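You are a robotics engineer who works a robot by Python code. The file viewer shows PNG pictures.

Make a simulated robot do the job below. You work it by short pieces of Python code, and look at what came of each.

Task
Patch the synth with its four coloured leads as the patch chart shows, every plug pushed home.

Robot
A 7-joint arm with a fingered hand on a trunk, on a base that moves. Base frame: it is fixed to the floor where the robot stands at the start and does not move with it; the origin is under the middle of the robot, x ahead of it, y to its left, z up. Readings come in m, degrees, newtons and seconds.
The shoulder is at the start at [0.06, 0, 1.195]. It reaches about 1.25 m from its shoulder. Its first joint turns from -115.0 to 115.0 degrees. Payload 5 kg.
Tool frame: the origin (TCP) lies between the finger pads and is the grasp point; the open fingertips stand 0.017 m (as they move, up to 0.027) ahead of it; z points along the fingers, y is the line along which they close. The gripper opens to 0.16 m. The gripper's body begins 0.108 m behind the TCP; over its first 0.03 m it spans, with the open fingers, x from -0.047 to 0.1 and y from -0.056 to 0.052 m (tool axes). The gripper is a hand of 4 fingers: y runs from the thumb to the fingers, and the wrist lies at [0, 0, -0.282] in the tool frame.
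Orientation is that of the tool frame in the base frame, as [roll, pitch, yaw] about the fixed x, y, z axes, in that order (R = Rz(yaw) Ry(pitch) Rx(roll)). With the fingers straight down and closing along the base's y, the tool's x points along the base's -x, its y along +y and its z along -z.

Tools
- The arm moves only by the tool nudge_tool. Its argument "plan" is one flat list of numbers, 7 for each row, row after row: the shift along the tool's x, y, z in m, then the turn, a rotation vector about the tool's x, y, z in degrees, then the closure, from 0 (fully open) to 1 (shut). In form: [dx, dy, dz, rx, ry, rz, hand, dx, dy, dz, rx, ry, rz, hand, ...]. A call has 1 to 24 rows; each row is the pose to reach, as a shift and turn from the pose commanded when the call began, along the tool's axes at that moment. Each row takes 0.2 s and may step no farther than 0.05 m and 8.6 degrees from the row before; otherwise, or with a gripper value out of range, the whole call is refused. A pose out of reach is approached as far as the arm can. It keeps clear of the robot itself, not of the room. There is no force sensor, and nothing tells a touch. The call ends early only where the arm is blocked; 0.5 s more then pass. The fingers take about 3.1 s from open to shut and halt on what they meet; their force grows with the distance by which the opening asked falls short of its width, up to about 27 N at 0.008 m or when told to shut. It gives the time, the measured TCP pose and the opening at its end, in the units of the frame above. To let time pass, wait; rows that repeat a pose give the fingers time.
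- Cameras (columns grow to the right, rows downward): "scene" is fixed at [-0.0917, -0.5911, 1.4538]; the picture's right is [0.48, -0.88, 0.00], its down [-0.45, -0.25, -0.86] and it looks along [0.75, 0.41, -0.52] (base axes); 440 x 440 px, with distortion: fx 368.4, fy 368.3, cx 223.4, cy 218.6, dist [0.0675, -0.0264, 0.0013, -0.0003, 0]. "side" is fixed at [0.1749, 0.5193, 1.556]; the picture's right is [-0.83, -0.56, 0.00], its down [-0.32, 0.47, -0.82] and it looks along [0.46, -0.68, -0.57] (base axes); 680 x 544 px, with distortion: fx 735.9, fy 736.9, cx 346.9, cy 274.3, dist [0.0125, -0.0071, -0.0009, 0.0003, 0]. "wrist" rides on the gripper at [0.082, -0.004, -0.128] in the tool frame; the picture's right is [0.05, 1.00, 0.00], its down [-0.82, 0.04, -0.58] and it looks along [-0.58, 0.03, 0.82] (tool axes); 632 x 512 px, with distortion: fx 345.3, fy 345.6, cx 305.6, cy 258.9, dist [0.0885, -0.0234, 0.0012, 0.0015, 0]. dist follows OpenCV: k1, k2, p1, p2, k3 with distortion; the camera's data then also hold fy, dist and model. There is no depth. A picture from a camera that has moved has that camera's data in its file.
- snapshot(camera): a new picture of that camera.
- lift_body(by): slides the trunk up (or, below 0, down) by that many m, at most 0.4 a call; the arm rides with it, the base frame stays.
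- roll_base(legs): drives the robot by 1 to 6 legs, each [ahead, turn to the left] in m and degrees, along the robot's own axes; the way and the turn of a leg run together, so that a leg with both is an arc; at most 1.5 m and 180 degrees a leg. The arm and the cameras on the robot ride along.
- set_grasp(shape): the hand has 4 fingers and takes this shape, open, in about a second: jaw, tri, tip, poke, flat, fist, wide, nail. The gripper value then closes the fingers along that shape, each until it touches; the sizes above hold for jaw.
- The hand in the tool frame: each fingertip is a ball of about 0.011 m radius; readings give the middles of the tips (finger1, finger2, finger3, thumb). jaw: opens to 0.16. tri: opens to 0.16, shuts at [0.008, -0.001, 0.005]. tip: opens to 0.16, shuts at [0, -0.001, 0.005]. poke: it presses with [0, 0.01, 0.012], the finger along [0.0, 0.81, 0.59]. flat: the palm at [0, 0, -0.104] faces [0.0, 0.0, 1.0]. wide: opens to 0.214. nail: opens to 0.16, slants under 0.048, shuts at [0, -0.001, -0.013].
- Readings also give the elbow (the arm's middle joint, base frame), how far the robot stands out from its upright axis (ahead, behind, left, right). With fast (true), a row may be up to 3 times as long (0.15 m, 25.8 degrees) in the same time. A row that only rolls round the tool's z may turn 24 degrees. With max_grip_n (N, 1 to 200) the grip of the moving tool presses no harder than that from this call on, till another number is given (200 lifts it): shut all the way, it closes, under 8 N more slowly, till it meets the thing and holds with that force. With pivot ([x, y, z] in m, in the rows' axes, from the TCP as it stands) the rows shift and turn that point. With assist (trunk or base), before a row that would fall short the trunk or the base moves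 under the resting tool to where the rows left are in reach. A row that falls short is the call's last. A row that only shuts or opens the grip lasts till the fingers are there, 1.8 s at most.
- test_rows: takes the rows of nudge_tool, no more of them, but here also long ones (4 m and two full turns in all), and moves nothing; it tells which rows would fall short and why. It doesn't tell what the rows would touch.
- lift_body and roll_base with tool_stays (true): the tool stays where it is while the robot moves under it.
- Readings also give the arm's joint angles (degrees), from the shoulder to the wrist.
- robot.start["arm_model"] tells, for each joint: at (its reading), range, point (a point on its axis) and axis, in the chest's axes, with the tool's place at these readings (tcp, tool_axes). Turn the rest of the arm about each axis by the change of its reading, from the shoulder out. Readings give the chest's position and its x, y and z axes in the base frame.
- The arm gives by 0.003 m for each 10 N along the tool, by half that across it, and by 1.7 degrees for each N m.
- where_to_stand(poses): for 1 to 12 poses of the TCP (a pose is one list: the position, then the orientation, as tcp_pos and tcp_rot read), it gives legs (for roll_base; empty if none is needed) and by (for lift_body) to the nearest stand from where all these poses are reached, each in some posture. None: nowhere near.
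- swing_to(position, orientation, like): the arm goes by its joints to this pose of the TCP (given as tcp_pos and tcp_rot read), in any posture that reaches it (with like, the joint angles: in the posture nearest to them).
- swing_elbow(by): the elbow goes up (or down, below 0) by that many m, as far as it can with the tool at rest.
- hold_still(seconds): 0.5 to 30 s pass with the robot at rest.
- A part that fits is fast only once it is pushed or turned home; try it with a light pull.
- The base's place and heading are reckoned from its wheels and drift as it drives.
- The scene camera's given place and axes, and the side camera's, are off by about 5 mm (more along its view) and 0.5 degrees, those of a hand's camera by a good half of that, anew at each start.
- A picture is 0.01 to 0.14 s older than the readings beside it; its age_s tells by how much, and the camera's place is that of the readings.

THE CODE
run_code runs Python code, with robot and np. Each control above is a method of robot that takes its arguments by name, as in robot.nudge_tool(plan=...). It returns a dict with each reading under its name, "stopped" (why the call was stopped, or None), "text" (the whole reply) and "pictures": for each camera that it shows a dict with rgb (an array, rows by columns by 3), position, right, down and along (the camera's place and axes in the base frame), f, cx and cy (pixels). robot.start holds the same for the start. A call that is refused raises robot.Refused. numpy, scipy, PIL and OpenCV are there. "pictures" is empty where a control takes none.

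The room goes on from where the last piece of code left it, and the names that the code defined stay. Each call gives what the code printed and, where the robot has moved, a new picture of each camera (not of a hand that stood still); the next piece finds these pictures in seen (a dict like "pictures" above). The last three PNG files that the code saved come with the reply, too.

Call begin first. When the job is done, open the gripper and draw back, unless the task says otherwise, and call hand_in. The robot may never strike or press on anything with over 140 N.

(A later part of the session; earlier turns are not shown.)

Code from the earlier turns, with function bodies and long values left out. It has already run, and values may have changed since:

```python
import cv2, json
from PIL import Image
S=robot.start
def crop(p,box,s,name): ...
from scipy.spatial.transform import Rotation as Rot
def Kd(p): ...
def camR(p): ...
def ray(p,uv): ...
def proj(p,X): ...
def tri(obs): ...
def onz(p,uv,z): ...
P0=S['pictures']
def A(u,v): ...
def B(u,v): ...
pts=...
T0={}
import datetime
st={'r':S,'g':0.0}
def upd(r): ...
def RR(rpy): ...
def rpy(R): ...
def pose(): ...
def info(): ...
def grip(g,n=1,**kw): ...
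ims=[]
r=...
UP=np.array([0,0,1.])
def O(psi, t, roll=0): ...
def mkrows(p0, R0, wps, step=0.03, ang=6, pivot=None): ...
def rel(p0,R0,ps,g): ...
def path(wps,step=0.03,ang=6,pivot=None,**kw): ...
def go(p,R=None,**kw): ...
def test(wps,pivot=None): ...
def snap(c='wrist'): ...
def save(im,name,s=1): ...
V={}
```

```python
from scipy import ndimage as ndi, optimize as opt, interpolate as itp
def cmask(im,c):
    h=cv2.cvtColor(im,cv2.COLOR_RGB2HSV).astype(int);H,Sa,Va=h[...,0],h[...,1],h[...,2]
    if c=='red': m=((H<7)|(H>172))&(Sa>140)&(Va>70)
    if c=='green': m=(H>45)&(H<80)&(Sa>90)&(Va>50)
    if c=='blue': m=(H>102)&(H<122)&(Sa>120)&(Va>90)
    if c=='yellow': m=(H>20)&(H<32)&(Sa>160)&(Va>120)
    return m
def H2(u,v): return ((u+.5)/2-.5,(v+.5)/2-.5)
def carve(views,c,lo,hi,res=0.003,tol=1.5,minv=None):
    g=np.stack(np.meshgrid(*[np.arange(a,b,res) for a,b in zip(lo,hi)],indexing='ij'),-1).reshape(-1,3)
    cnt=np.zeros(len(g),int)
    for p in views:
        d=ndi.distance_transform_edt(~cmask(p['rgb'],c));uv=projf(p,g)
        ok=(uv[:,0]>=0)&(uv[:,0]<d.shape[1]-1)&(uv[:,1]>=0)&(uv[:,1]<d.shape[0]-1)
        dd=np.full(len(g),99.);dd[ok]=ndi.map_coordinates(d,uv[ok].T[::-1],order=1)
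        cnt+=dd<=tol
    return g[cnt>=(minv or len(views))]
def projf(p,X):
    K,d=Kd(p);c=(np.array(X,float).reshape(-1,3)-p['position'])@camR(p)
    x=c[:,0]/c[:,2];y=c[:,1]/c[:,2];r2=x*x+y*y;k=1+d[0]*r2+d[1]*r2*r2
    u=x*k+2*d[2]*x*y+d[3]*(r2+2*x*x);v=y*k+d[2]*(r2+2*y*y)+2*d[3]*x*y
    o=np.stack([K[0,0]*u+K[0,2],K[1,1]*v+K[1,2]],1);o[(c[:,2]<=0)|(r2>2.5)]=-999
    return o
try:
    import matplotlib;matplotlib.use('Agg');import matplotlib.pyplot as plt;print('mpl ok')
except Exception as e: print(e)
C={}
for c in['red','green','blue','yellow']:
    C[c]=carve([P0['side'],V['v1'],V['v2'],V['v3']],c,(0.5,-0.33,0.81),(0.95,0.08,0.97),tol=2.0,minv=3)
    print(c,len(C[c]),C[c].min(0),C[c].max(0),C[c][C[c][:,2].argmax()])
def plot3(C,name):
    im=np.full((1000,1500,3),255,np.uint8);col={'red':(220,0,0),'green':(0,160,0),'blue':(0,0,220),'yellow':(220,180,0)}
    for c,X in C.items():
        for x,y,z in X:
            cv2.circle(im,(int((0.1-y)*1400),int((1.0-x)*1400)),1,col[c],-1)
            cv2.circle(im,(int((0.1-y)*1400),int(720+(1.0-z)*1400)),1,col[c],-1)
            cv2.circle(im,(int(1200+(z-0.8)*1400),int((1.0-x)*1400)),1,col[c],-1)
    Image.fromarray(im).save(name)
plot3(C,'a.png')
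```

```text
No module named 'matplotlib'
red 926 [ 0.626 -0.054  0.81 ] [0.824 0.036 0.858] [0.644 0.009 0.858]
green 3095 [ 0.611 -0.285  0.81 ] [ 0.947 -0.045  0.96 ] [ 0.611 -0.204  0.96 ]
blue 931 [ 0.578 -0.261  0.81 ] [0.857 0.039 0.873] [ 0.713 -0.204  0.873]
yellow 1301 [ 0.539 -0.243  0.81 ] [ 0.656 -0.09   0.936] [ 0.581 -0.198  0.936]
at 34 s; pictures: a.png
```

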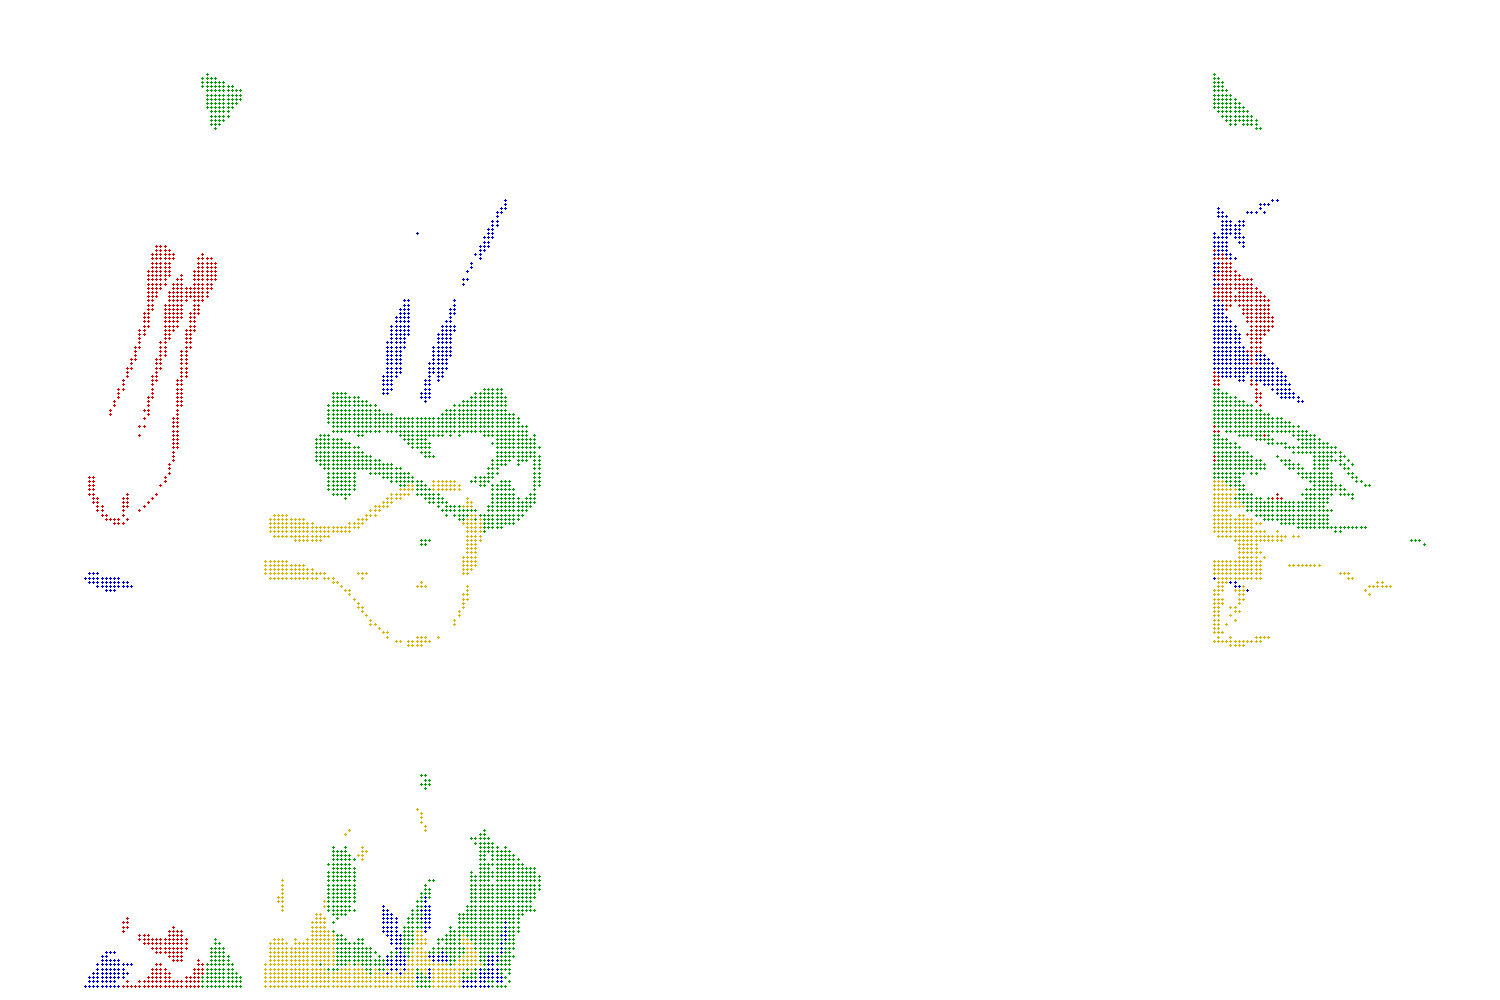

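```python
views=[((0.60,-0.45,0.94),O(170,0)),((0.63,-0.44,0.93),O(170,-25)),((0.64,-0.44,0.935),O(170,-42)),((0.66,-0.39,0.95),O(170,-42)),
((0.63,-0.40,0.95),O(200,-25)),((0.63,-0.42,0.95),O(140,-25)),((0.61,-0.40,0.96),O(120,10)),((0.60,-0.40,0.96),O(215,10))]
test(views)
for i,(p,R) in enumerate(views):
    if not go(p,R): break
    V['c%d'%i]=snap();info()
def sheet(ps,name,nc=3):
    ims=[p['rgb'] if isinstance(p,dict) else p for p in ps]
    h=max(i.shape[0] for i in ims);w=max(i.shape[1] for i in ims)
    ims=[np.pad(i,((0,h-i.shape[0]),(0,w-i.shape[1]),(0,0))) for i in ims]
    while len(ims)%nc: ims.append(np.zeros_like(ims[0]))
    Image.fromarray(np.vstack([np.hstack(ims[i:i+nc]) for i in range(0,len(ims),nc)])).save(name)
sheet([V['c%d'%i] for i in range(8) if 'c%d'%i in V],'a.png')
```

```text
every row is in reach
fingertips at the last pose, as now bent (base frame): [[0.507, -0.313, 0.979], [0.548, -0.326, 0.954], [0.555, -0.278, 0.969], [0.653, -0.476, 0.956]]
t 35.5 pos [0.5994, -0.4503, 0.9386] rot [-179.8, 0.0, 169.8] w 0.1597 q [49.2, 42.5, 13.2, 96.8, -13.5, 42.1, -109.1] elbow [0.3062, -0.272, 1.5323] chest z 1.1943
t 37.6 pos [0.6301, -0.4396, 0.9319] rot [179.8, 24.9, 170.3] w 0.1597 q [62.5, 41.1, 25.2, 110.8, -9.4, 10.5, -117.2] elbow [0.2409, -0.3108, 1.5469] chest z 1.1943
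t 38.7 pos [0.64, -0.4384, 0.9342] rot [179.9, 41.8, 169.8] w 0.1597 q [76.0, 46.5, 37.4, 118.0, -13.9, -9.9, -121.3] elbow [0.1788, -0.3675, 1.5142] chest z 1.1944
t 40.2 pos [0.6601, -0.3902, 0.95] rot [-179.6, 42.2, 170.0] w 0.1597 q [70.5, 43.2, 36.2, 121.1, -6.5, -13.1, -123.1] elbow [0.2057, -0.3355, 1.5376] chest z 1.1948
t 41.7 pos [0.6303, -0.4003, 0.9515] rot [180.0, 25.4, -159.7] w 0.1597 q [77.9, 48.1, 45.7, 107.7, -21.6, 24.9, -138.0] elbow [0.172, -0.3744, 1.5052] chest z 1.1948
t 44.3 pos [0.6298, -0.4206, 0.9485] rot [-179.9, 24.7, 140.1] w 0.1597 q [33.1, 34.9, -3.2, 114.8, -1.9, 5.8, -83.4] elbow [0.3282, -0.1761, 1.5807] chest z 1.1959
t 46.7 pos [0.6094, -0.3989, 0.9601] rot [-179.9, -9.8, 119.9] w 0.1597 q [34.6, 42.6, -4.2, 92.7, 7.8, 54.4, -73.0] elbow [0.3612, -0.2119, 1.5334] chest z 1.1953
t 50.4 pos [0.6004, -0.401, 0.9584] rot [179.8, -9.9, -144.9] w 0.1597 q [41.4, 40.2, 11.8, 98.7, -22.6, 48.1, -141.0] elbow [0.3331, -0.2276, 1.5488] chest z 1.1953
at 50 s; pictures: scene, wrist, side, a.png
```

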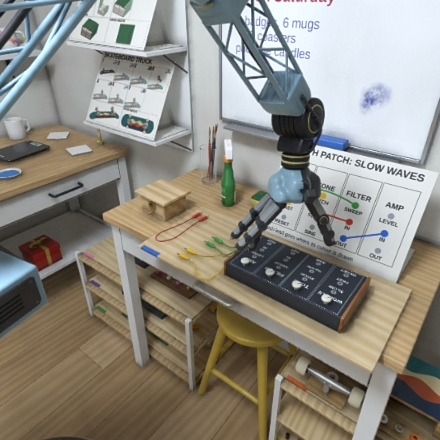

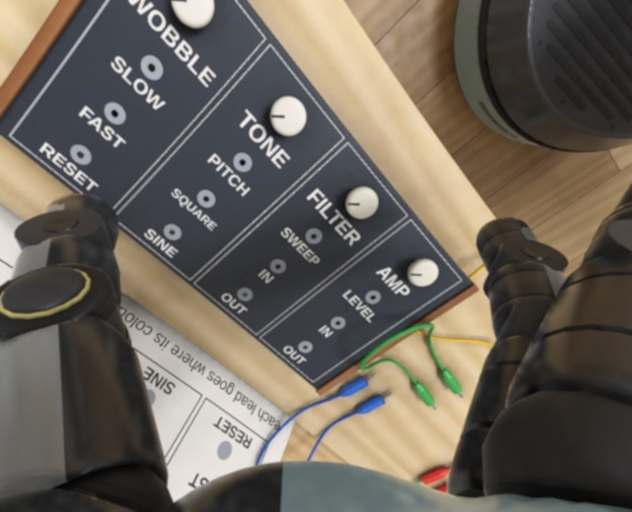

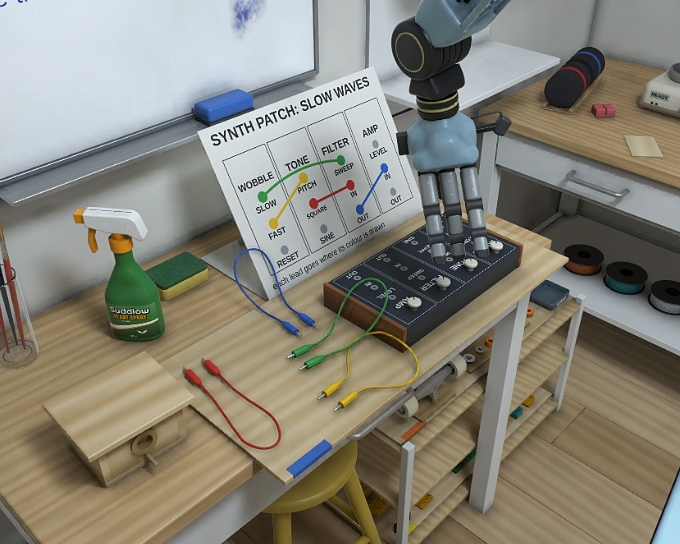

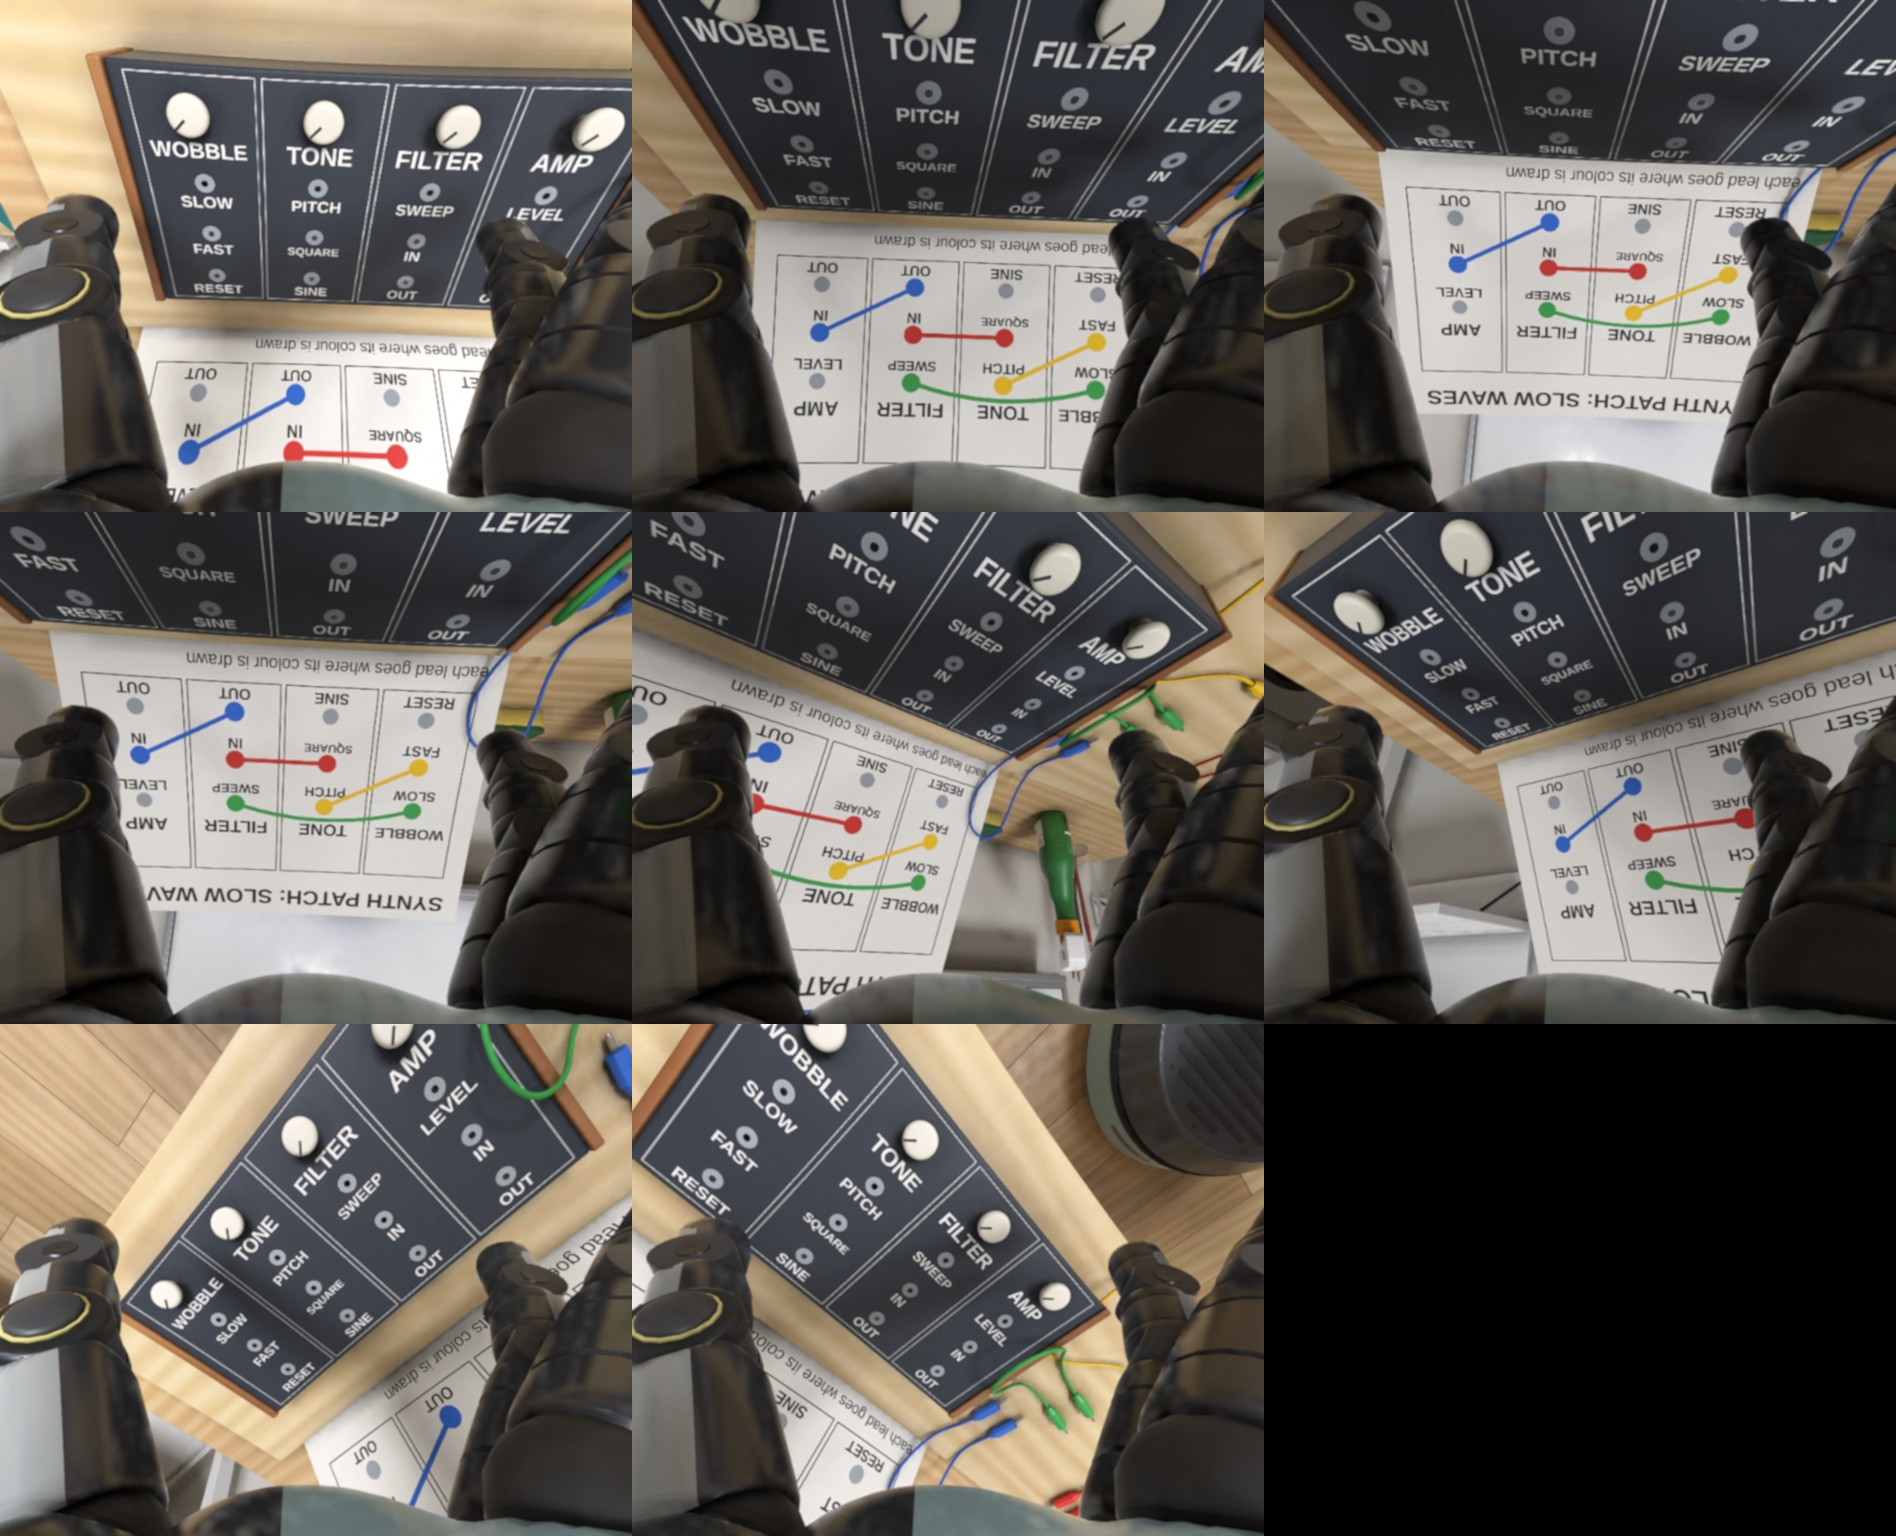

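```python
JN=[['slow','fast','reset'],['pitch','square','sine'],['fil_sweep','fil_in','fil_out'],['amp_level','amp_in','amp_out']]
def grid(g):
    x,y,z,a,dr,dc=g;e1=np.array([np.cos(a),np.sin(a),0]);e2=np.array([-np.sin(a),np.cos(a),0])
    return {JN[c][r]:np.array([x,y,z])+e1*dr*r+e2*dc*c for c in range(4) for r in range(3)}
f=opt.least_squares(lambda g:np.concatenate([v-T0[k] for k,v in grid(g).items()]),[0.6,-0.5,0.863,-0.17,0.038,0.073]);G=f.x;print(G);J=grid(G)
def rect(p,X,half=0.014,res=0.0002,e1=np.array([1.,0,0]),e2=np.array([0,1.,0])):
    n=int(round(half/res));a=np.arange(-n,n+1)*res
    g=X+a[:,None,None]*e1+a[None,:,None]*e2
    uv=projf(p,g.reshape(-1,3)).reshape(len(a),len(a),2).astype(np.float32)
    return cv2.remap(p['rgb'],uv[...,0],uv[...,1],cv2.INTER_CUBIC,borderValue=0),a
def ringT(res=0.0002,R=0.0068,r=0.0022,out=0.0085):
    n=int(out/res);a=np.arange(-n,n+1)*res;d=np.hypot(a[:,None],a[None,:])
    t=((d<R)&(d>r)).astype(np.float32)+0.2*(d<=r)
    return cv2.GaussianBlur(t.astype(np.float32),(0,0),2),n
def findjack(p,X,search=0.007):
    T,n=ringT();im,a=rect(p,X,search+n*0.0002)
    g=im.astype(np.float32).mean(2)
    m=cv2.matchTemplate(g,T,cv2.TM_CCOEFF_NORMED);i,j=np.unravel_index(m.argmax(),m.shape)
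    if i in(0,m.shape[0]-1) or j in(0,m.shape[1]-1): return None,0
    di=(m[i-1,j]-m[i+1,j])/(2*(m[i-1,j]-2*m[i,j]+m[i+1,j]));dj=(m[i,j-1]-m[i,j+1])/(2*(m[i,j-1]-2*m[i,j]+m[i,j+1]))
    Y=X+np.array([a[i+n]+di*0.0002,a[j+n]+dj*0.0002,0])
    return Y,float(m[i,j])
OBS={}
tiles=[]
for vn,p in list(V.items())+[('side',P0['side']),('scene',P0['scene'])]:
    o={};row=[]
    for k,X in J.items():
        uv=projf(p,X)[0];h,w=p['rgb'].shape[:2]
        t=np.zeros((101,101,3),np.uint8)
        if 8<uv[0]<w-8 and 8<uv[1]<h-8:
            Y,s=findjack(p,X,0.009)
            if s>0.7: o[k]=projf(p,Y)[0];t=rect(p,Y,0.01)[0];cv2.circle(t,(50,50),34,(255,0,0),1)
        row.append(t)
    OBS[vn]=o;tiles.append(np.hstack(row));print(vn,len(o))
Image.fromarray(np.vstack(tiles)).save('a.png')
```

```text
[ 0.6023 -0.505   0.8629 -0.1718  0.0381  0.0728]
v1 2
v2 0
v3 7
v4 0
c0 2
c1 1
c2 0
c3 0
c4 0
c5 5
c6 11
c7 1
side 12
scene 12
at 50 s; pictures: a.png
```

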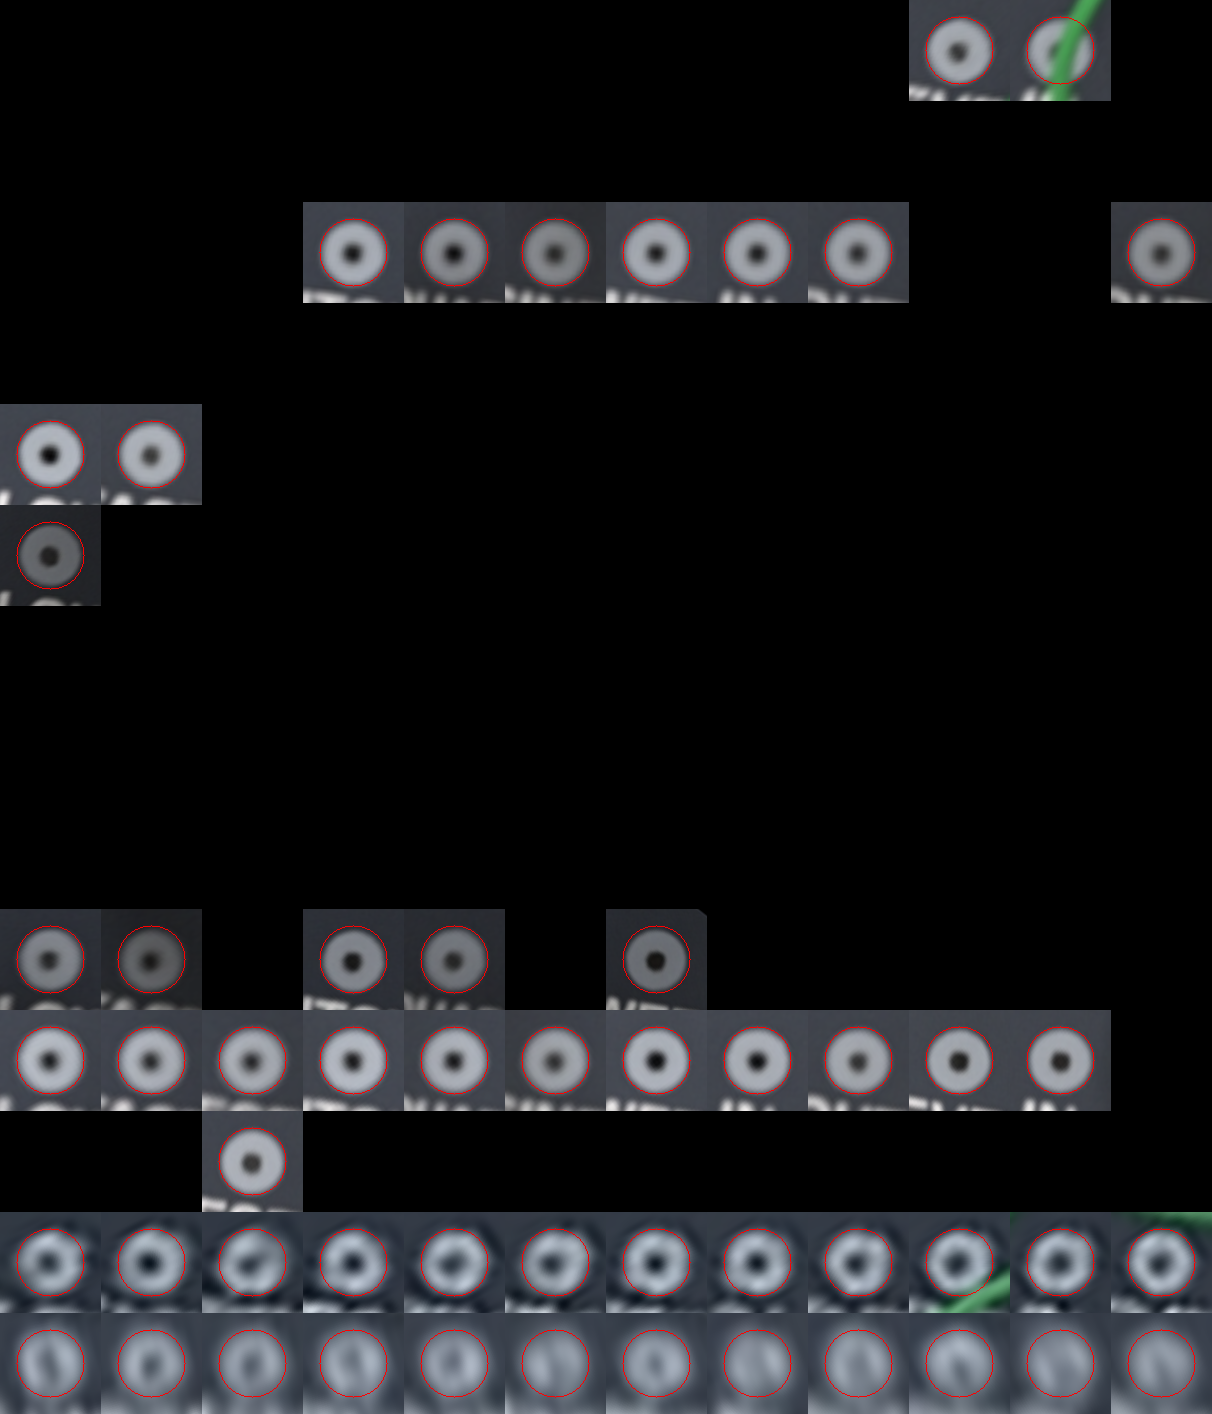

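```python
def detect(p,Jd,search=0.016,thr=0.8):
    o={};h,w=p['rgb'].shape[:2]
    for k,X in Jd.items():
        uv=projf(p,X)[0]
        if 8<uv[0]<w-8 and 8<uv[1]<h-8:
            Y,s=findjack(p,X,search)
            if s>thr: o[k]=projf(p,Y)[0]
    return o
for vn,p in V.items():
    OBS[vn]=detect(p,J,0.018)
    print(vn,len(OBS[vn]),np.mean([onz(p,uv,G[2])-J[k] for k,uv in OBS[vn].items()],0) if OBS[vn] else '')
for vn,p in V.items():
    tp,tR=p['tcp'];print(vn,tR.T@(p['position']-tp),np.degrees(Rot.from_matrix(tR.T@camR(p)).as_rotvec()))
```

```text
v1 4 [-0.0083 -0.0023  0.    ]
v2 0 
v3 9 [-0.0036 -0.0078  0.    ]
v4 9 [-0.0055 -0.0114  0.    ]
c0 10 [-0.0079 -0.0105  0.    ]
c1 12 [-0.0111 -0.0108  0.    ]
c2 0 
c3 8 [-0.0131 -0.0057  0.    ]
c4 10 [-0.0079 -0.0131  0.    ]
c5 11 [-0.0094 -0.0038  0.    ]
c6 12 [-0.0066 -0.0061  0.    ]
c7 12 [-0.003  -0.0113  0.    ]
v1 [ 0.0812 -0.0031 -0.1268] [-28.1866 -26.6232  84.0414]
v2 [ 0.0799 -0.0041 -0.1281] [-28.1537 -26.751   83.9461]
v3 [ 0.0794 -0.0034 -0.1283] [-28.0371 -26.7449  84.0371]
v4 [ 0.0814 -0.0042 -0.1276] [-28.13   -26.6598  83.8783]
c0 [ 0.0812 -0.0035 -0.1288] [-28.092  -26.6667  84.151 ]
c1 [ 0.0816 -0.0037 -0.1284] [-27.97   -26.8881  84.1406]
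c2 [ 0.0817 -0.0048 -0.1267] [-28.1824 -26.6784  84.0443]
c3 [ 0.0813 -0.005  -0.1275] [-28.2812 -26.6667  83.9668]
c4 [ 0.0807 -0.0055 -0.1269] [-28.064  -26.7113  84.034 ]
c5 [ 0.0816 -0.0037 -0.1265] [-28.2193 -26.6633  84.2548]
c6 [ 0.0805 -0.0048 -0.1285] [-27.9665 -26.6566  83.9974]
c7 [ 0.0804 -0.0048 -0.1297] [-28.0208 -26.7469  83.9814]
at 50 s; pictures: none, as the robot has not moved
```

```python
def corr(p,d):
    q=dict(p);R=camR(p);q['position']=np.array(p['position'])+R@d[:3];R2=R@Rot.from_rotvec(d[3:6]).as_matrix()
    q['right'],q['down'],q['along']=R2.T;return q
Mt=np.mean([p['tcp'][1].T@(p['position']-p['tcp'][0]) for p in V.values()],0)
MR=Rot.from_matrix([p['tcp'][1].T@camR(p) for p in V.values()]).mean().as_matrix()
def fromtcp(p):
    q=dict(p);tp,tR=p['tcp'];q['position']=tp+tR@Mt;q['right'],q['down'],q['along']=(tR@MR).T;return q
def ba(conv,x0=None):
    def res(x):
        Jd=grid(x[:6]);r=[]
        for vn,p in V.items():
            if OBS.get(vn):
                q=corr(conv(p),x[6:12]);r.append((projf(q,[Jd[k] for k in OBS[vn]])-np.array(list(OBS[vn].values()))).ravel())
        return np.concatenate(r+[x[6:9]/0.004*0.3,x[9:12]/0.006*0.3])
    f=opt.least_squares(res,np.r_[G,np.zeros(6)] if x0 is None else x0,loss='soft_l1',x_scale=0.001);return f
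for conv in(fromtcp,lambda p:p):
    f=ba(conv);print(f.x,np.sqrt(np.mean(f.fun**2)),np.median(abs(f.fun)))
DW=f.x[6:12];G=f.x[:6];J=grid(G)
for vn,p in V.items():
    q=corr(p,DW);OBS[vn]=detect(q,J,0.006)
    if OBS[vn]:
        e=np.array([onz(q,uv,G[2])-J[k] for k,uv in OBS[vn].items()]);print(vn,len(e),e.mean(0)*1000,e.std(0)*1000)
```

```text
[ 0.602  -0.5154  0.854  -0.1649  0.0379  0.0743 -0.0006  0.0023 -0.001   0.0049  0.0104 -0.0006] 0.8052455898800496 0.5259031448531744
[ 0.6024 -0.5145  0.8529 -0.168   0.0381  0.0743  0.0009  0.0015 -0.0001  0.0022  0.0081  0.001 ] 0.5961828179849469 0.30485922710838054
v1 4 [ 0.115  -0.3836  0.    ] [0.0765 0.1753 0.    ]
v3 9 [ 1.0728 -0.0368  0.    ] [0.0569 0.1265 0.    ]
v4 9 [-0.2472 -0.0308  0.    ] [0.057  0.0671 0.    ]
c0 10 [-0.3938  0.3204  0.    ] [0.2453 0.1628 0.    ]
c1 12 [ 0.0379 -0.2487  0.    ] [0.1478 0.1928 0.    ]
c2 11 [-1.2021  1.1125  0.    ] [0.4927 0.8534 0.    ]
c3 8 [0.2733 0.2395 0.    ] [0.1035 0.143  0.    ]
c4 10 [ 0.6365 -0.1143  0.    ] [0.1235 0.1242 0.    ]
c5 11 [0.5443 0.7492 0.    ] [0.2429 0.7683 0.    ]
c6 12 [-0.2674 -0.4413  0.    ] [0.1469 0.1849 0.    ]
c7 12 [-0.0454 -0.1352  0.    ] [0.0877 0.0721 0.    ]
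at 50 s; pictures: none, as the robot has not moved
```

```python
def avgp(p):
    a=fromtcp(p);q=dict(p);q['position']=(a['position']+np.array(p['position']))/2
    R=Rot.from_matrix([camR(a),camR(p)]).mean().as_matrix();q['right'],q['down'],q['along']=R.T;return q
# chart dots, rough picks in side picture / wrist c3
dots_side={'g1':(277,440),'y1':(310,521),'reset_d':(344,599),'y2':(400,382),'r1':(431,459),'sine_d':(461,535),'g2':(512,330),'r2':(540,405),'b1':(570,478),'level_d':(615,282),'b2':(642,353),'out_d':(669,425)}
dots_c3={'g1':(412,811),'y1':(418,768),'reset_d':(426,720),'y2':(323,807),'r1':(327,763),'sine_d':(330,717),'g2':(235,803),'r2':(235,759),'b1':(234,711),'level_d':(144,800),'b2':(140,755),'out_d':(135,705)}
dots_scene={'g1':(656,267),'y1':(635,328),'reset_d':(615,387),'y2':(773,301),'r1':(750,366),'sine_d':(728,428),'g2':(902,342),'r2':(877,407),'b1':(852,472),'level_d':(1043,384),'b2':(1017,454),'out_d':(991,523)}
from scipy.spatial.transform import Rotation
def pnp(p,X,uv,sp=0.008,sr=0.01,spx=0.3):
    X=np.array(X);uv=np.array(uv)
    f=opt.least_squares(lambda d:np.r_[((projf(corr(p,d),X)-uv)/spx).ravel(),d[:3]/sp,d[3:]/sr],np.zeros(6),x_scale=0.001,loss='soft_l1')
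    return f.x,np.sqrt(np.mean((f.fun[:-6]*spx)**2))
DF={}
for c in('side','scene'):
    DF[c],e=pnp(P0[c],[J[k] for k in OBS[c]],list(OBS[c].values()));print(c,DF[c],e)
D={}
for k in dots_side:
    D[k],e=tri([(corr(P0['side'],DF['side']),A(*dots_side[k])),(corr(P0['scene'],DF['scene']),B(*dots_scene[k])),(corr(V['c3'],DW),(dots_c3[k][0],dots_c3[k][1]-512))]);print(k,D[k],e)
Xd=np.array(list(D.values()));c0=Xd.mean(0);_,_,Vt=np.linalg.svd(Xd-c0);CE1,CE2,CN=Vt;print(Vt,(Xd-c0)@CN)
def finddot(p,X,search=0.008):
    res=0.0004;n=int(0.0135/res);a=np.arange(-n,n+1)*res;T=cv2.GaussianBlur((np.hypot(a[:,None],a[None,:])<0.0095).astype(np.float32),(0,0),1.5)
    im,a=rect(p,X,search+n*res,res,CE1,CE2);g=im.astype(np.float32).min(2);g=-np.clip(g,np.percentile(g,12),None)
    m=cv2.matchTemplate(g.astype(np.float32),T,cv2.TM_CCOEFF_NORMED);i,j=np.unravel_index(m.argmax(),m.shape)
    if i in(0,m.shape[0]-1) or j in(0,m.shape[1]-1): return None,0
    di=(m[i-1,j]-m[i+1,j])/(2*(m[i-1,j]-2*m[i,j]+m[i+1,j]));dj=(m[i,j-1]-m[i,j+1])/(2*(m[i,j-1]-2*m[i,j]+m[i,j+1]))
    return X+CE1*(a[i+n]+di*res)+CE2*(a[j+n]+dj*res),float(m[i,j])
def detdots(p,thr=0.78):
    o={};h,w=p['rgb'].shape[:2]
    for k,X in D.items():
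        uv=projf(p,X)[0]
        if 12<uv[0]<w-12 and 12<uv[1]<h-12:
            Y,s=finddot(p,X)
            if s>thr:o[k]=projf(p,Y)[0]
    return o
OD={};tiles=[]
for vn,q in [(vn,corr(p,DW)) for vn,p in V.items()]+[(c,corr(P0[c],DF[c])) for c in DF]:
    OD[vn]=detdots(q);row=[]
    for k in D:
        t=np.zeros((81,81,3),np.uint8)
        if k in OD[vn]:
            o,v=ray(q,OD[vn][k]);Y=o+v*((D[k]-o)@CN)/(v@CN);t=rect(q,Y,0.016,0.0004,CE1,CE2)[0];cv2.circle(t,(40,40),24,(0,0,0),1)
        row.append(t)
    tiles.append(np.hstack(row))
Image.fromarray(np.vstack(tiles)).save('a.png')
```

```text
side [-0.0009  0.0017 -0.0028 -0.0033  0.0031  0.0011] 0.02479415406892523
scene [ 0.001   0.0025 -0.0083 -0.0048  0.0052  0.0038] 0.04527030272384764
g1 [ 0.9067 -0.3048  0.9465] [0.0002, 0.0004, 0.0003]
y1 [ 0.8827 -0.3008  0.9038] [0.0005, 0.0001, 0.0005]
reset_d [ 0.858  -0.2969  0.8615] [0.0002, 0.0008, 0.0007]
y2 [ 0.8913 -0.3997  0.9468] [0.0004, 0.0007, 0.0003]
r1 [ 0.8667 -0.3953  0.9038] [0.0006, 0.0002, 0.0007]
sine_d [ 0.8426 -0.3913  0.8618] [0.0001, 0.0002, 0.0002]
g2 [ 0.8759 -0.4943  0.9458] [0.0, 0.0002, 0.0003]
r2 [ 0.852  -0.4897  0.9033] [0.0003, 0.0004, 0.0002]
b1 [ 0.8262 -0.4852  0.8615] [0.0001, 0.0007, 0.0007]
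level_d [ 0.8597 -0.5875  0.9462] [0.0001, 0.0, 0.0001]
b2 [ 0.8357 -0.5838  0.9036] [0.0004, 0.0003, 0.0003]
out_d [ 0.8113 -0.5797  0.8604] [0.0004, 0.0002, 0.0006]
[[-0.1636 -0.9865 -0.0025]
 [-0.4966  0.0845 -0.8639]
 [ 0.8524 -0.1401 -0.5037]] [-0.0002  0.0003 -0.     -0.0002 -0.0001 -0.      0.0004  0.0008 -0.0008 -0.0005 -0.      0.0003]
at 50 s; pictures: a.png
```

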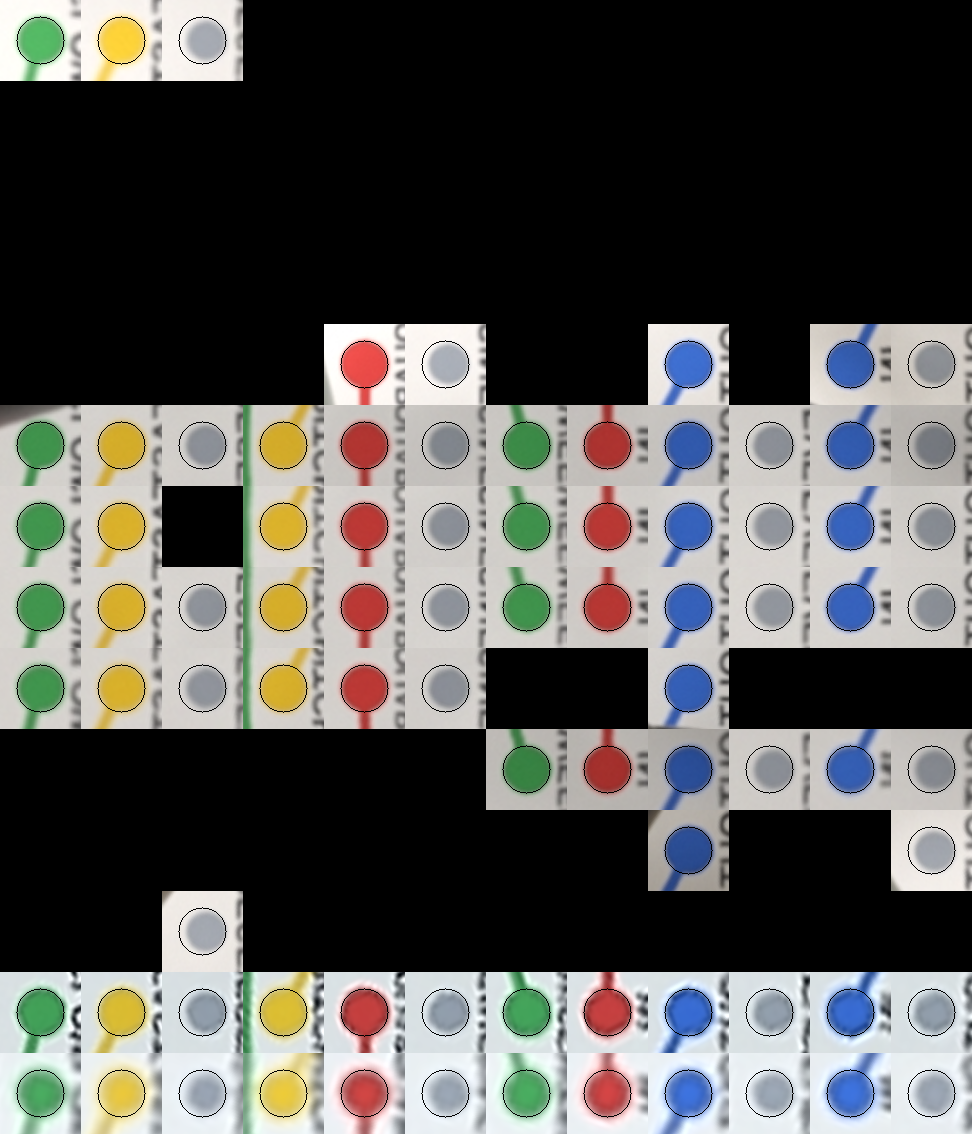

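```python
def finddot(p,X,search=0.008,R=0.0093):
    res=0.0004;n=int((R+0.003)/res);a=np.arange(-n,n+1)*res;T=cv2.GaussianBlur((np.hypot(a[:,None],a[None,:])<R).astype(np.float32),(0,0),1.5)
    im,a=rect(p,X,search+n*res+1e-6,res,CE1,CE2);g=im.astype(np.float32).min(2);g=-np.clip(g,np.percentile(g,10),None)
    m=cv2.matchTemplate(g.astype(np.float32),T,cv2.TM_CCOEFF_NORMED);i,j=np.unravel_index(m.argmax(),m.shape)
    if i in(0,m.shape[0]-1) or j in(0,m.shape[1]-1): return None,0
    di=(m[i-1,j]-m[i+1,j])/(2*(m[i-1,j]-2*m[i,j]+m[i+1,j]));dj=(m[i,j-1]-m[i,j+1])/(2*(m[i,j-1]-2*m[i,j]+m[i,j+1]))
    return X+CE1*(a[i+n]+di*res)+CE2*(a[j+n]+dj*res),float(m[i,j])
def detdots(p,thr=0.85):
    o={};h,w=p['rgb'].shape[:2]
    for k,X in D.items():
        uv=projf(p,X)[0]
        if 12<uv[0]<w-12 and 12<uv[1]<h-12:
            Y,s=finddot(p,X,0.008,0.0078 if k.endswith('_d') else 0.0093)
            if s>thr:o[k]=projf(p,Y)[0]
    return o
for vn,q in [(vn,corr(p,DW)) for vn,p in V.items()]+[(c,corr(P0[c],DF[c])) for c in DF]: OD[vn]=detdots(q)
vs=[vn for vn in V if len(OBS[vn])+len(OD[vn])>=6];DK=list(D);AV={vn:avgp(V[vn]) for vn in vs}
def unpack(x):
    L=grid(x[:6]);L.update({k:x[24+3*i:27+3*i] for i,k in enumerate(DK)});return L
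def res(x):
    L=unpack(x);r=[x[6:9]/0.003,x[9:12]/0.006]
    for i,c in enumerate(('side','scene')):
        d=x[12+6*i:18+6*i];o={**OBS[c],**OD[c]};r+=[d[:3]/0.006,d[3:]/0.009,((projf(corr(P0[c],d),[L[k] for k in o])-np.array(list(o.values())))/0.12).ravel()]
    for i,vn in enumerate(vs):
        d=x[60+6*i:66+6*i];o={**OBS[vn],**OD[vn]}
        r+=[d[:3]/0.0005,d[3:]/0.0015,((projf(corr(corr(AV[vn],d),x[6:12]),[L[k] for k in o])-np.array(list(o.values())))/0.15).ravel()]
    return np.concatenate(r)
x0=np.r_[G,DW,DF['side'],DF['scene'],np.concatenate([D[k] for k in DK]),np.zeros(6*len(vs))]
f=opt.least_squares(res,x0,loss='soft_l1',x_scale=0.001);x=f.x
print(np.sqrt(np.mean(f.fun**2)),np.median(abs(f.fun)))
sd=np.sqrt(np.diag(np.linalg.inv(f.jac.T@f.jac)))
G=x[:6];DW=x[6:12];DF={'side':x[12:18],'scene':x[18:24]};L=unpack(x);J=grid(G);D={k:L[k] for k in DK}
print(G,sd[:6]);print(DW,sd[6:12]);print(DF)
for i,vn in enumerate(vs):
    q=corr(AV[vn],x[60+6*i:66+6*i]);print(vn,x[60+6*i:66+6*i]*1000,'cam-data err',(V[vn]['position']-q['position'])*1000,'tcp err',(fromtcp(V[vn])['position']-q['position'])*1000)
for k in J: print(k,J[k])
# true camera in tool frame
CT=Mt+MR@DW[:3];CR=MR@Rot.from_rotvec(DW[3:]).as_matrix();print(CT,CR.T)
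def cal(p,c='wrist'):
    if c=='wrist': return corr(avgp(p) if 'tcp' in p else p,DW)
    return corr(p,DF[c])
for k,(a,b) in pts.items():
    if k in J: continue
    X,e=tri([(cal(P0['side'],'side'),A(*a)),(cal(P0['scene'],'scene'),B(*b))]);T0[k]=X;print(k,X,e)
```

```text
0.47310051213558457 0.22311286979478004
[ 0.6024 -0.5145  0.854  -0.1676  0.038   0.074 ] [0.0004 0.0006 0.0007 0.0012 0.0001 0.0002]
[ 0.0015  0.0018 -0.0002  0.0019  0.0044 -0.0007] [0.0005 0.0005 0.0005 0.0008 0.001  0.0009]
{'side': array([ 0.0006,  0.0003,  0.0017, -0.0035,  0.0026,  0.0011]), 'scene': array([ 0.0004, -0.002 , -0.0061, -0.0088,  0.0067,  0.005 ])}
v1 [ 0.3156 -0.2361  0.2713  0.643   1.831   1.3926] cam-data err [-0.039   0.2579 -0.1584] tcp err [-0.1053 -0.8867  0.8651]
v3 [-0.0577 -0.2027 -0.0038  1.4519 -0.0707  0.1102] cam-data err [1.0596 0.2874 0.0232] tcp err [-0.6552 -0.2255  0.0786]
v4 [ 0.4344 -0.0699  0.1678  0.4948  0.7128 -0.1141] cam-data err [-0.3034 -0.3961  0.1632] tcp err [ 0.2439 -0.4777  0.1833]
c0 [ 0.4557  0.4905 -0.0967  0.115  -0.3663 -0.6356] cam-data err [-0.5129 -0.0227  0.1263] tcp err [-0.2872 -0.7964 -0.847 ]
c1 [ 0.4549 -0.2895 -0.1101 -1.6149 -0.7681  0.0695] cam-data err [-0.1969 -0.1494  0.3244] tcp err [ 0.5622 -0.8044  0.0858]
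c2 [-1.1     0.9897 -0.3459  0.0106 -0.8068 -0.156 ] cam-data err [ 0.2954  0.7355 -1.7587] tcp err [ 0.2249  1.3426 -0.397 ]
c3 [-0.8811 -0.0873  0.4887  0.0802  1.7123 -0.1265] cam-data err [-0.4529  0.5649 -0.0789] tcp err [-0.2068  1.3214  0.3911]
c4 [-0.185  -0.6684  0.1035 -0.6219 -0.2484  0.3514] cam-data err [ 0.6363 -0.2175  0.2476] tcp err [-0.3539  0.7702  1.01  ]
c5 [-0.2874  0.1937 -1.0714 -0.4205 -0.5227 -0.483 ] cam-data err [ 0.978  -0.0594 -1.4732] tcp err [ 0.6727 -0.5136  0.0521]
c6 [ 0.259   0.0552  0.6866  0.3772  0.2401 -0.3448] cam-data err [-0.5385 -0.2302  0.8836] tcp err [-0.2766  0.5233  0.3063]
c7 [-0.0901  0.2419 -0.4063 -0.5125 -0.4006  0.1939] cam-data err [0.4275 0.0417 0.4296] tcp err [-0.6153  0.0538 -1.3691]
slow [ 0.6024 -0.5145  0.854 ]
fast [ 0.6398 -0.5208  0.854 ]
reset [ 0.6773 -0.5272  0.854 ]
pitch [ 0.6147 -0.4415  0.854 ]
square [ 0.6522 -0.4478  0.854 ]
sine [ 0.6896 -0.4542  0.854 ]
fil_sweep [ 0.6271 -0.3685  0.854 ]
fil_in [ 0.6645 -0.3749  0.854 ]
fil_out [ 0.702  -0.3812  0.854 ]
amp_level [ 0.6394 -0.2956  0.854 ]
amp_in [ 0.6769 -0.3019  0.854 ]
amp_out [ 0.7143 -0.3082  0.854 ]
[ 0.0796 -0.0027 -0.129 ] [[ 0.0549  0.9985 -0.003 ]
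 [-0.8166  0.0432 -0.5755]
 [-0.5745  0.0341  0.8178]]
knobA [ 0.5953 -0.2877  0.8685] [0.0001, 0.0001]
knobW [ 0.5597 -0.5068  0.8685] [0.0001, 0.0001]
red1 [ 0.8045 -0.011   0.8154] [0.0002, 0.0002]
red2 [ 0.7967 -0.0423  0.8151] [0.0005, 0.0005]
blue1 [ 0.7567 -0.1805  0.8148] [0.0006, 0.0006]
blue2 [ 0.7499 -0.2133  0.8138] [0.0001, 0.0001]
green1 [ 0.7073 -0.146   0.8169] [0.0004, 0.0004]
green2 [ 0.6784 -0.1379  0.8163] [0.0007, 0.0007]
yel1 [ 0.6234 -0.1044  0.8158] [0.0001, 0.0001]
yel2 [ 0.5914 -0.1005  0.817 ] [0.0001, 0.0001]
chartTL [ 0.9843 -0.2525  1.0648] [0.0003, 0.0003]
chartTR [ 0.9159 -0.6652  1.0639] [0.0006, 0.0006]
chartBL [ 0.8405 -0.2288  0.803 ] [0.0013, 0.0013]
tape [0.5771 0.0444 0.8048] [0.0002, 0.0002]
boardBR [ 0.7579 -0.6799  0.8077] [0.0002, 0.0002]
synFL [ 0.5798 -0.2366  0.8132] [0.0015, 0.0015]
synFLtop [ 0.5819 -0.2357  0.8552] [0.0001, 0.0001]
synBRtop [ 0.6961 -0.5807  0.853 ] [0.0001, 0.0001]
at 50 s; pictures: none, as the robot has not moved
```

```python
ZB=0.809;ZP=G[2]
st['cmd']=pose()
def blend(gain):
    p,R=st['cmd'];pm,Rm=pose()
    st['cmd']=(p+gain*(pm-p),R@Rot.from_rotvec(gain*Rot.from_matrix(R.T@Rm).as_rotvec()).as_matrix())
def cmd(): return st['cmd']
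def path(wps,step=0.03,ang=6,pivot=None,gain=0.3,tol=0.006,**kw):
    p0,R0=cmd();ps=mkrows(p0,R0,wps,step,ang,pivot)
    while ps:
        ch,ps=ps[:23],ps[23:]
        r=upd(robot.nudge_tool(plan=rel(p0,R0,ch+([ch[-1]] if not ps else []),st['g']),**kw))
        st['cmd']=p0,R0=ch[-1];pm,Rm=pose()
        e=np.linalg.norm(pm-p0);ea=np.degrees(Rot.from_matrix(Rm.T@R0).magnitude())
        if r['stopped'] or e>tol or ea>3:
            print('path short',e,ea,r['text'][:400]);st['cmd']=pose();return False
    if gain: blend(gain)
    return True
def go(p,R=None,**kw): return path([(p,cmd()[1] if R is None else R)],**kw)
def mv(d,**kw): return go(cmd()[0]+np.array(d,float),**kw)
def snap(c='wrist'):
    p=robot.snapshot(camera=c)['pictures'][c];p['tcp']=pose();p['cmd']=cmd();p['cam']=c;p['tips']=st['r']['fingertips'];return p
def wid(w,**kw): return grip(1-w/0.16,1,**kw)
def err():
    p,R=cmd();pm,Rm=pose();return (pm-p)*1000,np.degrees(Rot.from_matrix(Rm@R.T).as_rotvec())
wps=[((0.62,-0.33,1.0),O(150,5)),((0.68,-0.16,0.98),O(80,10)),((0.69,-0.13,0.89),O(80,10))]
test(wps)
wid(0.036)
path(wps);info();print(err(),st['r']['fingertips'])
V['g1']=snap();save(V['g1'],'a.png',2)
```

```text
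every row is in reach
fingertips at the last pose, as now bent (base frame): [[0.818, -0.125, 0.91], [0.78, -0.145, 0.885], [0.809, -0.183, 0.901], [0.6, -0.113, 0.887]]
t 60.0 pos [0.6905, -0.1307, 0.892] rot [179.9, -9.9, 79.9] w 0.0354 q [12.0, 42.1, -5.1, 106.1, 23.5, 35.1, -25.4] elbow [0.4165, -0.0831, 1.5371] chest z 1.1958
(array([ 0.35, -0.49,  1.4 ]), array([-0.081 , -0.0557, -0.0821])) [[0.0298, 0.1223, -0.0137], [0.0001, 0.028, 0.0071], [-0.0301, 0.1244, -0.0152], [-0.0008, -0.0315, 0.0043]]
at 60 s; pictures: scene, wrist, side, a.png
```

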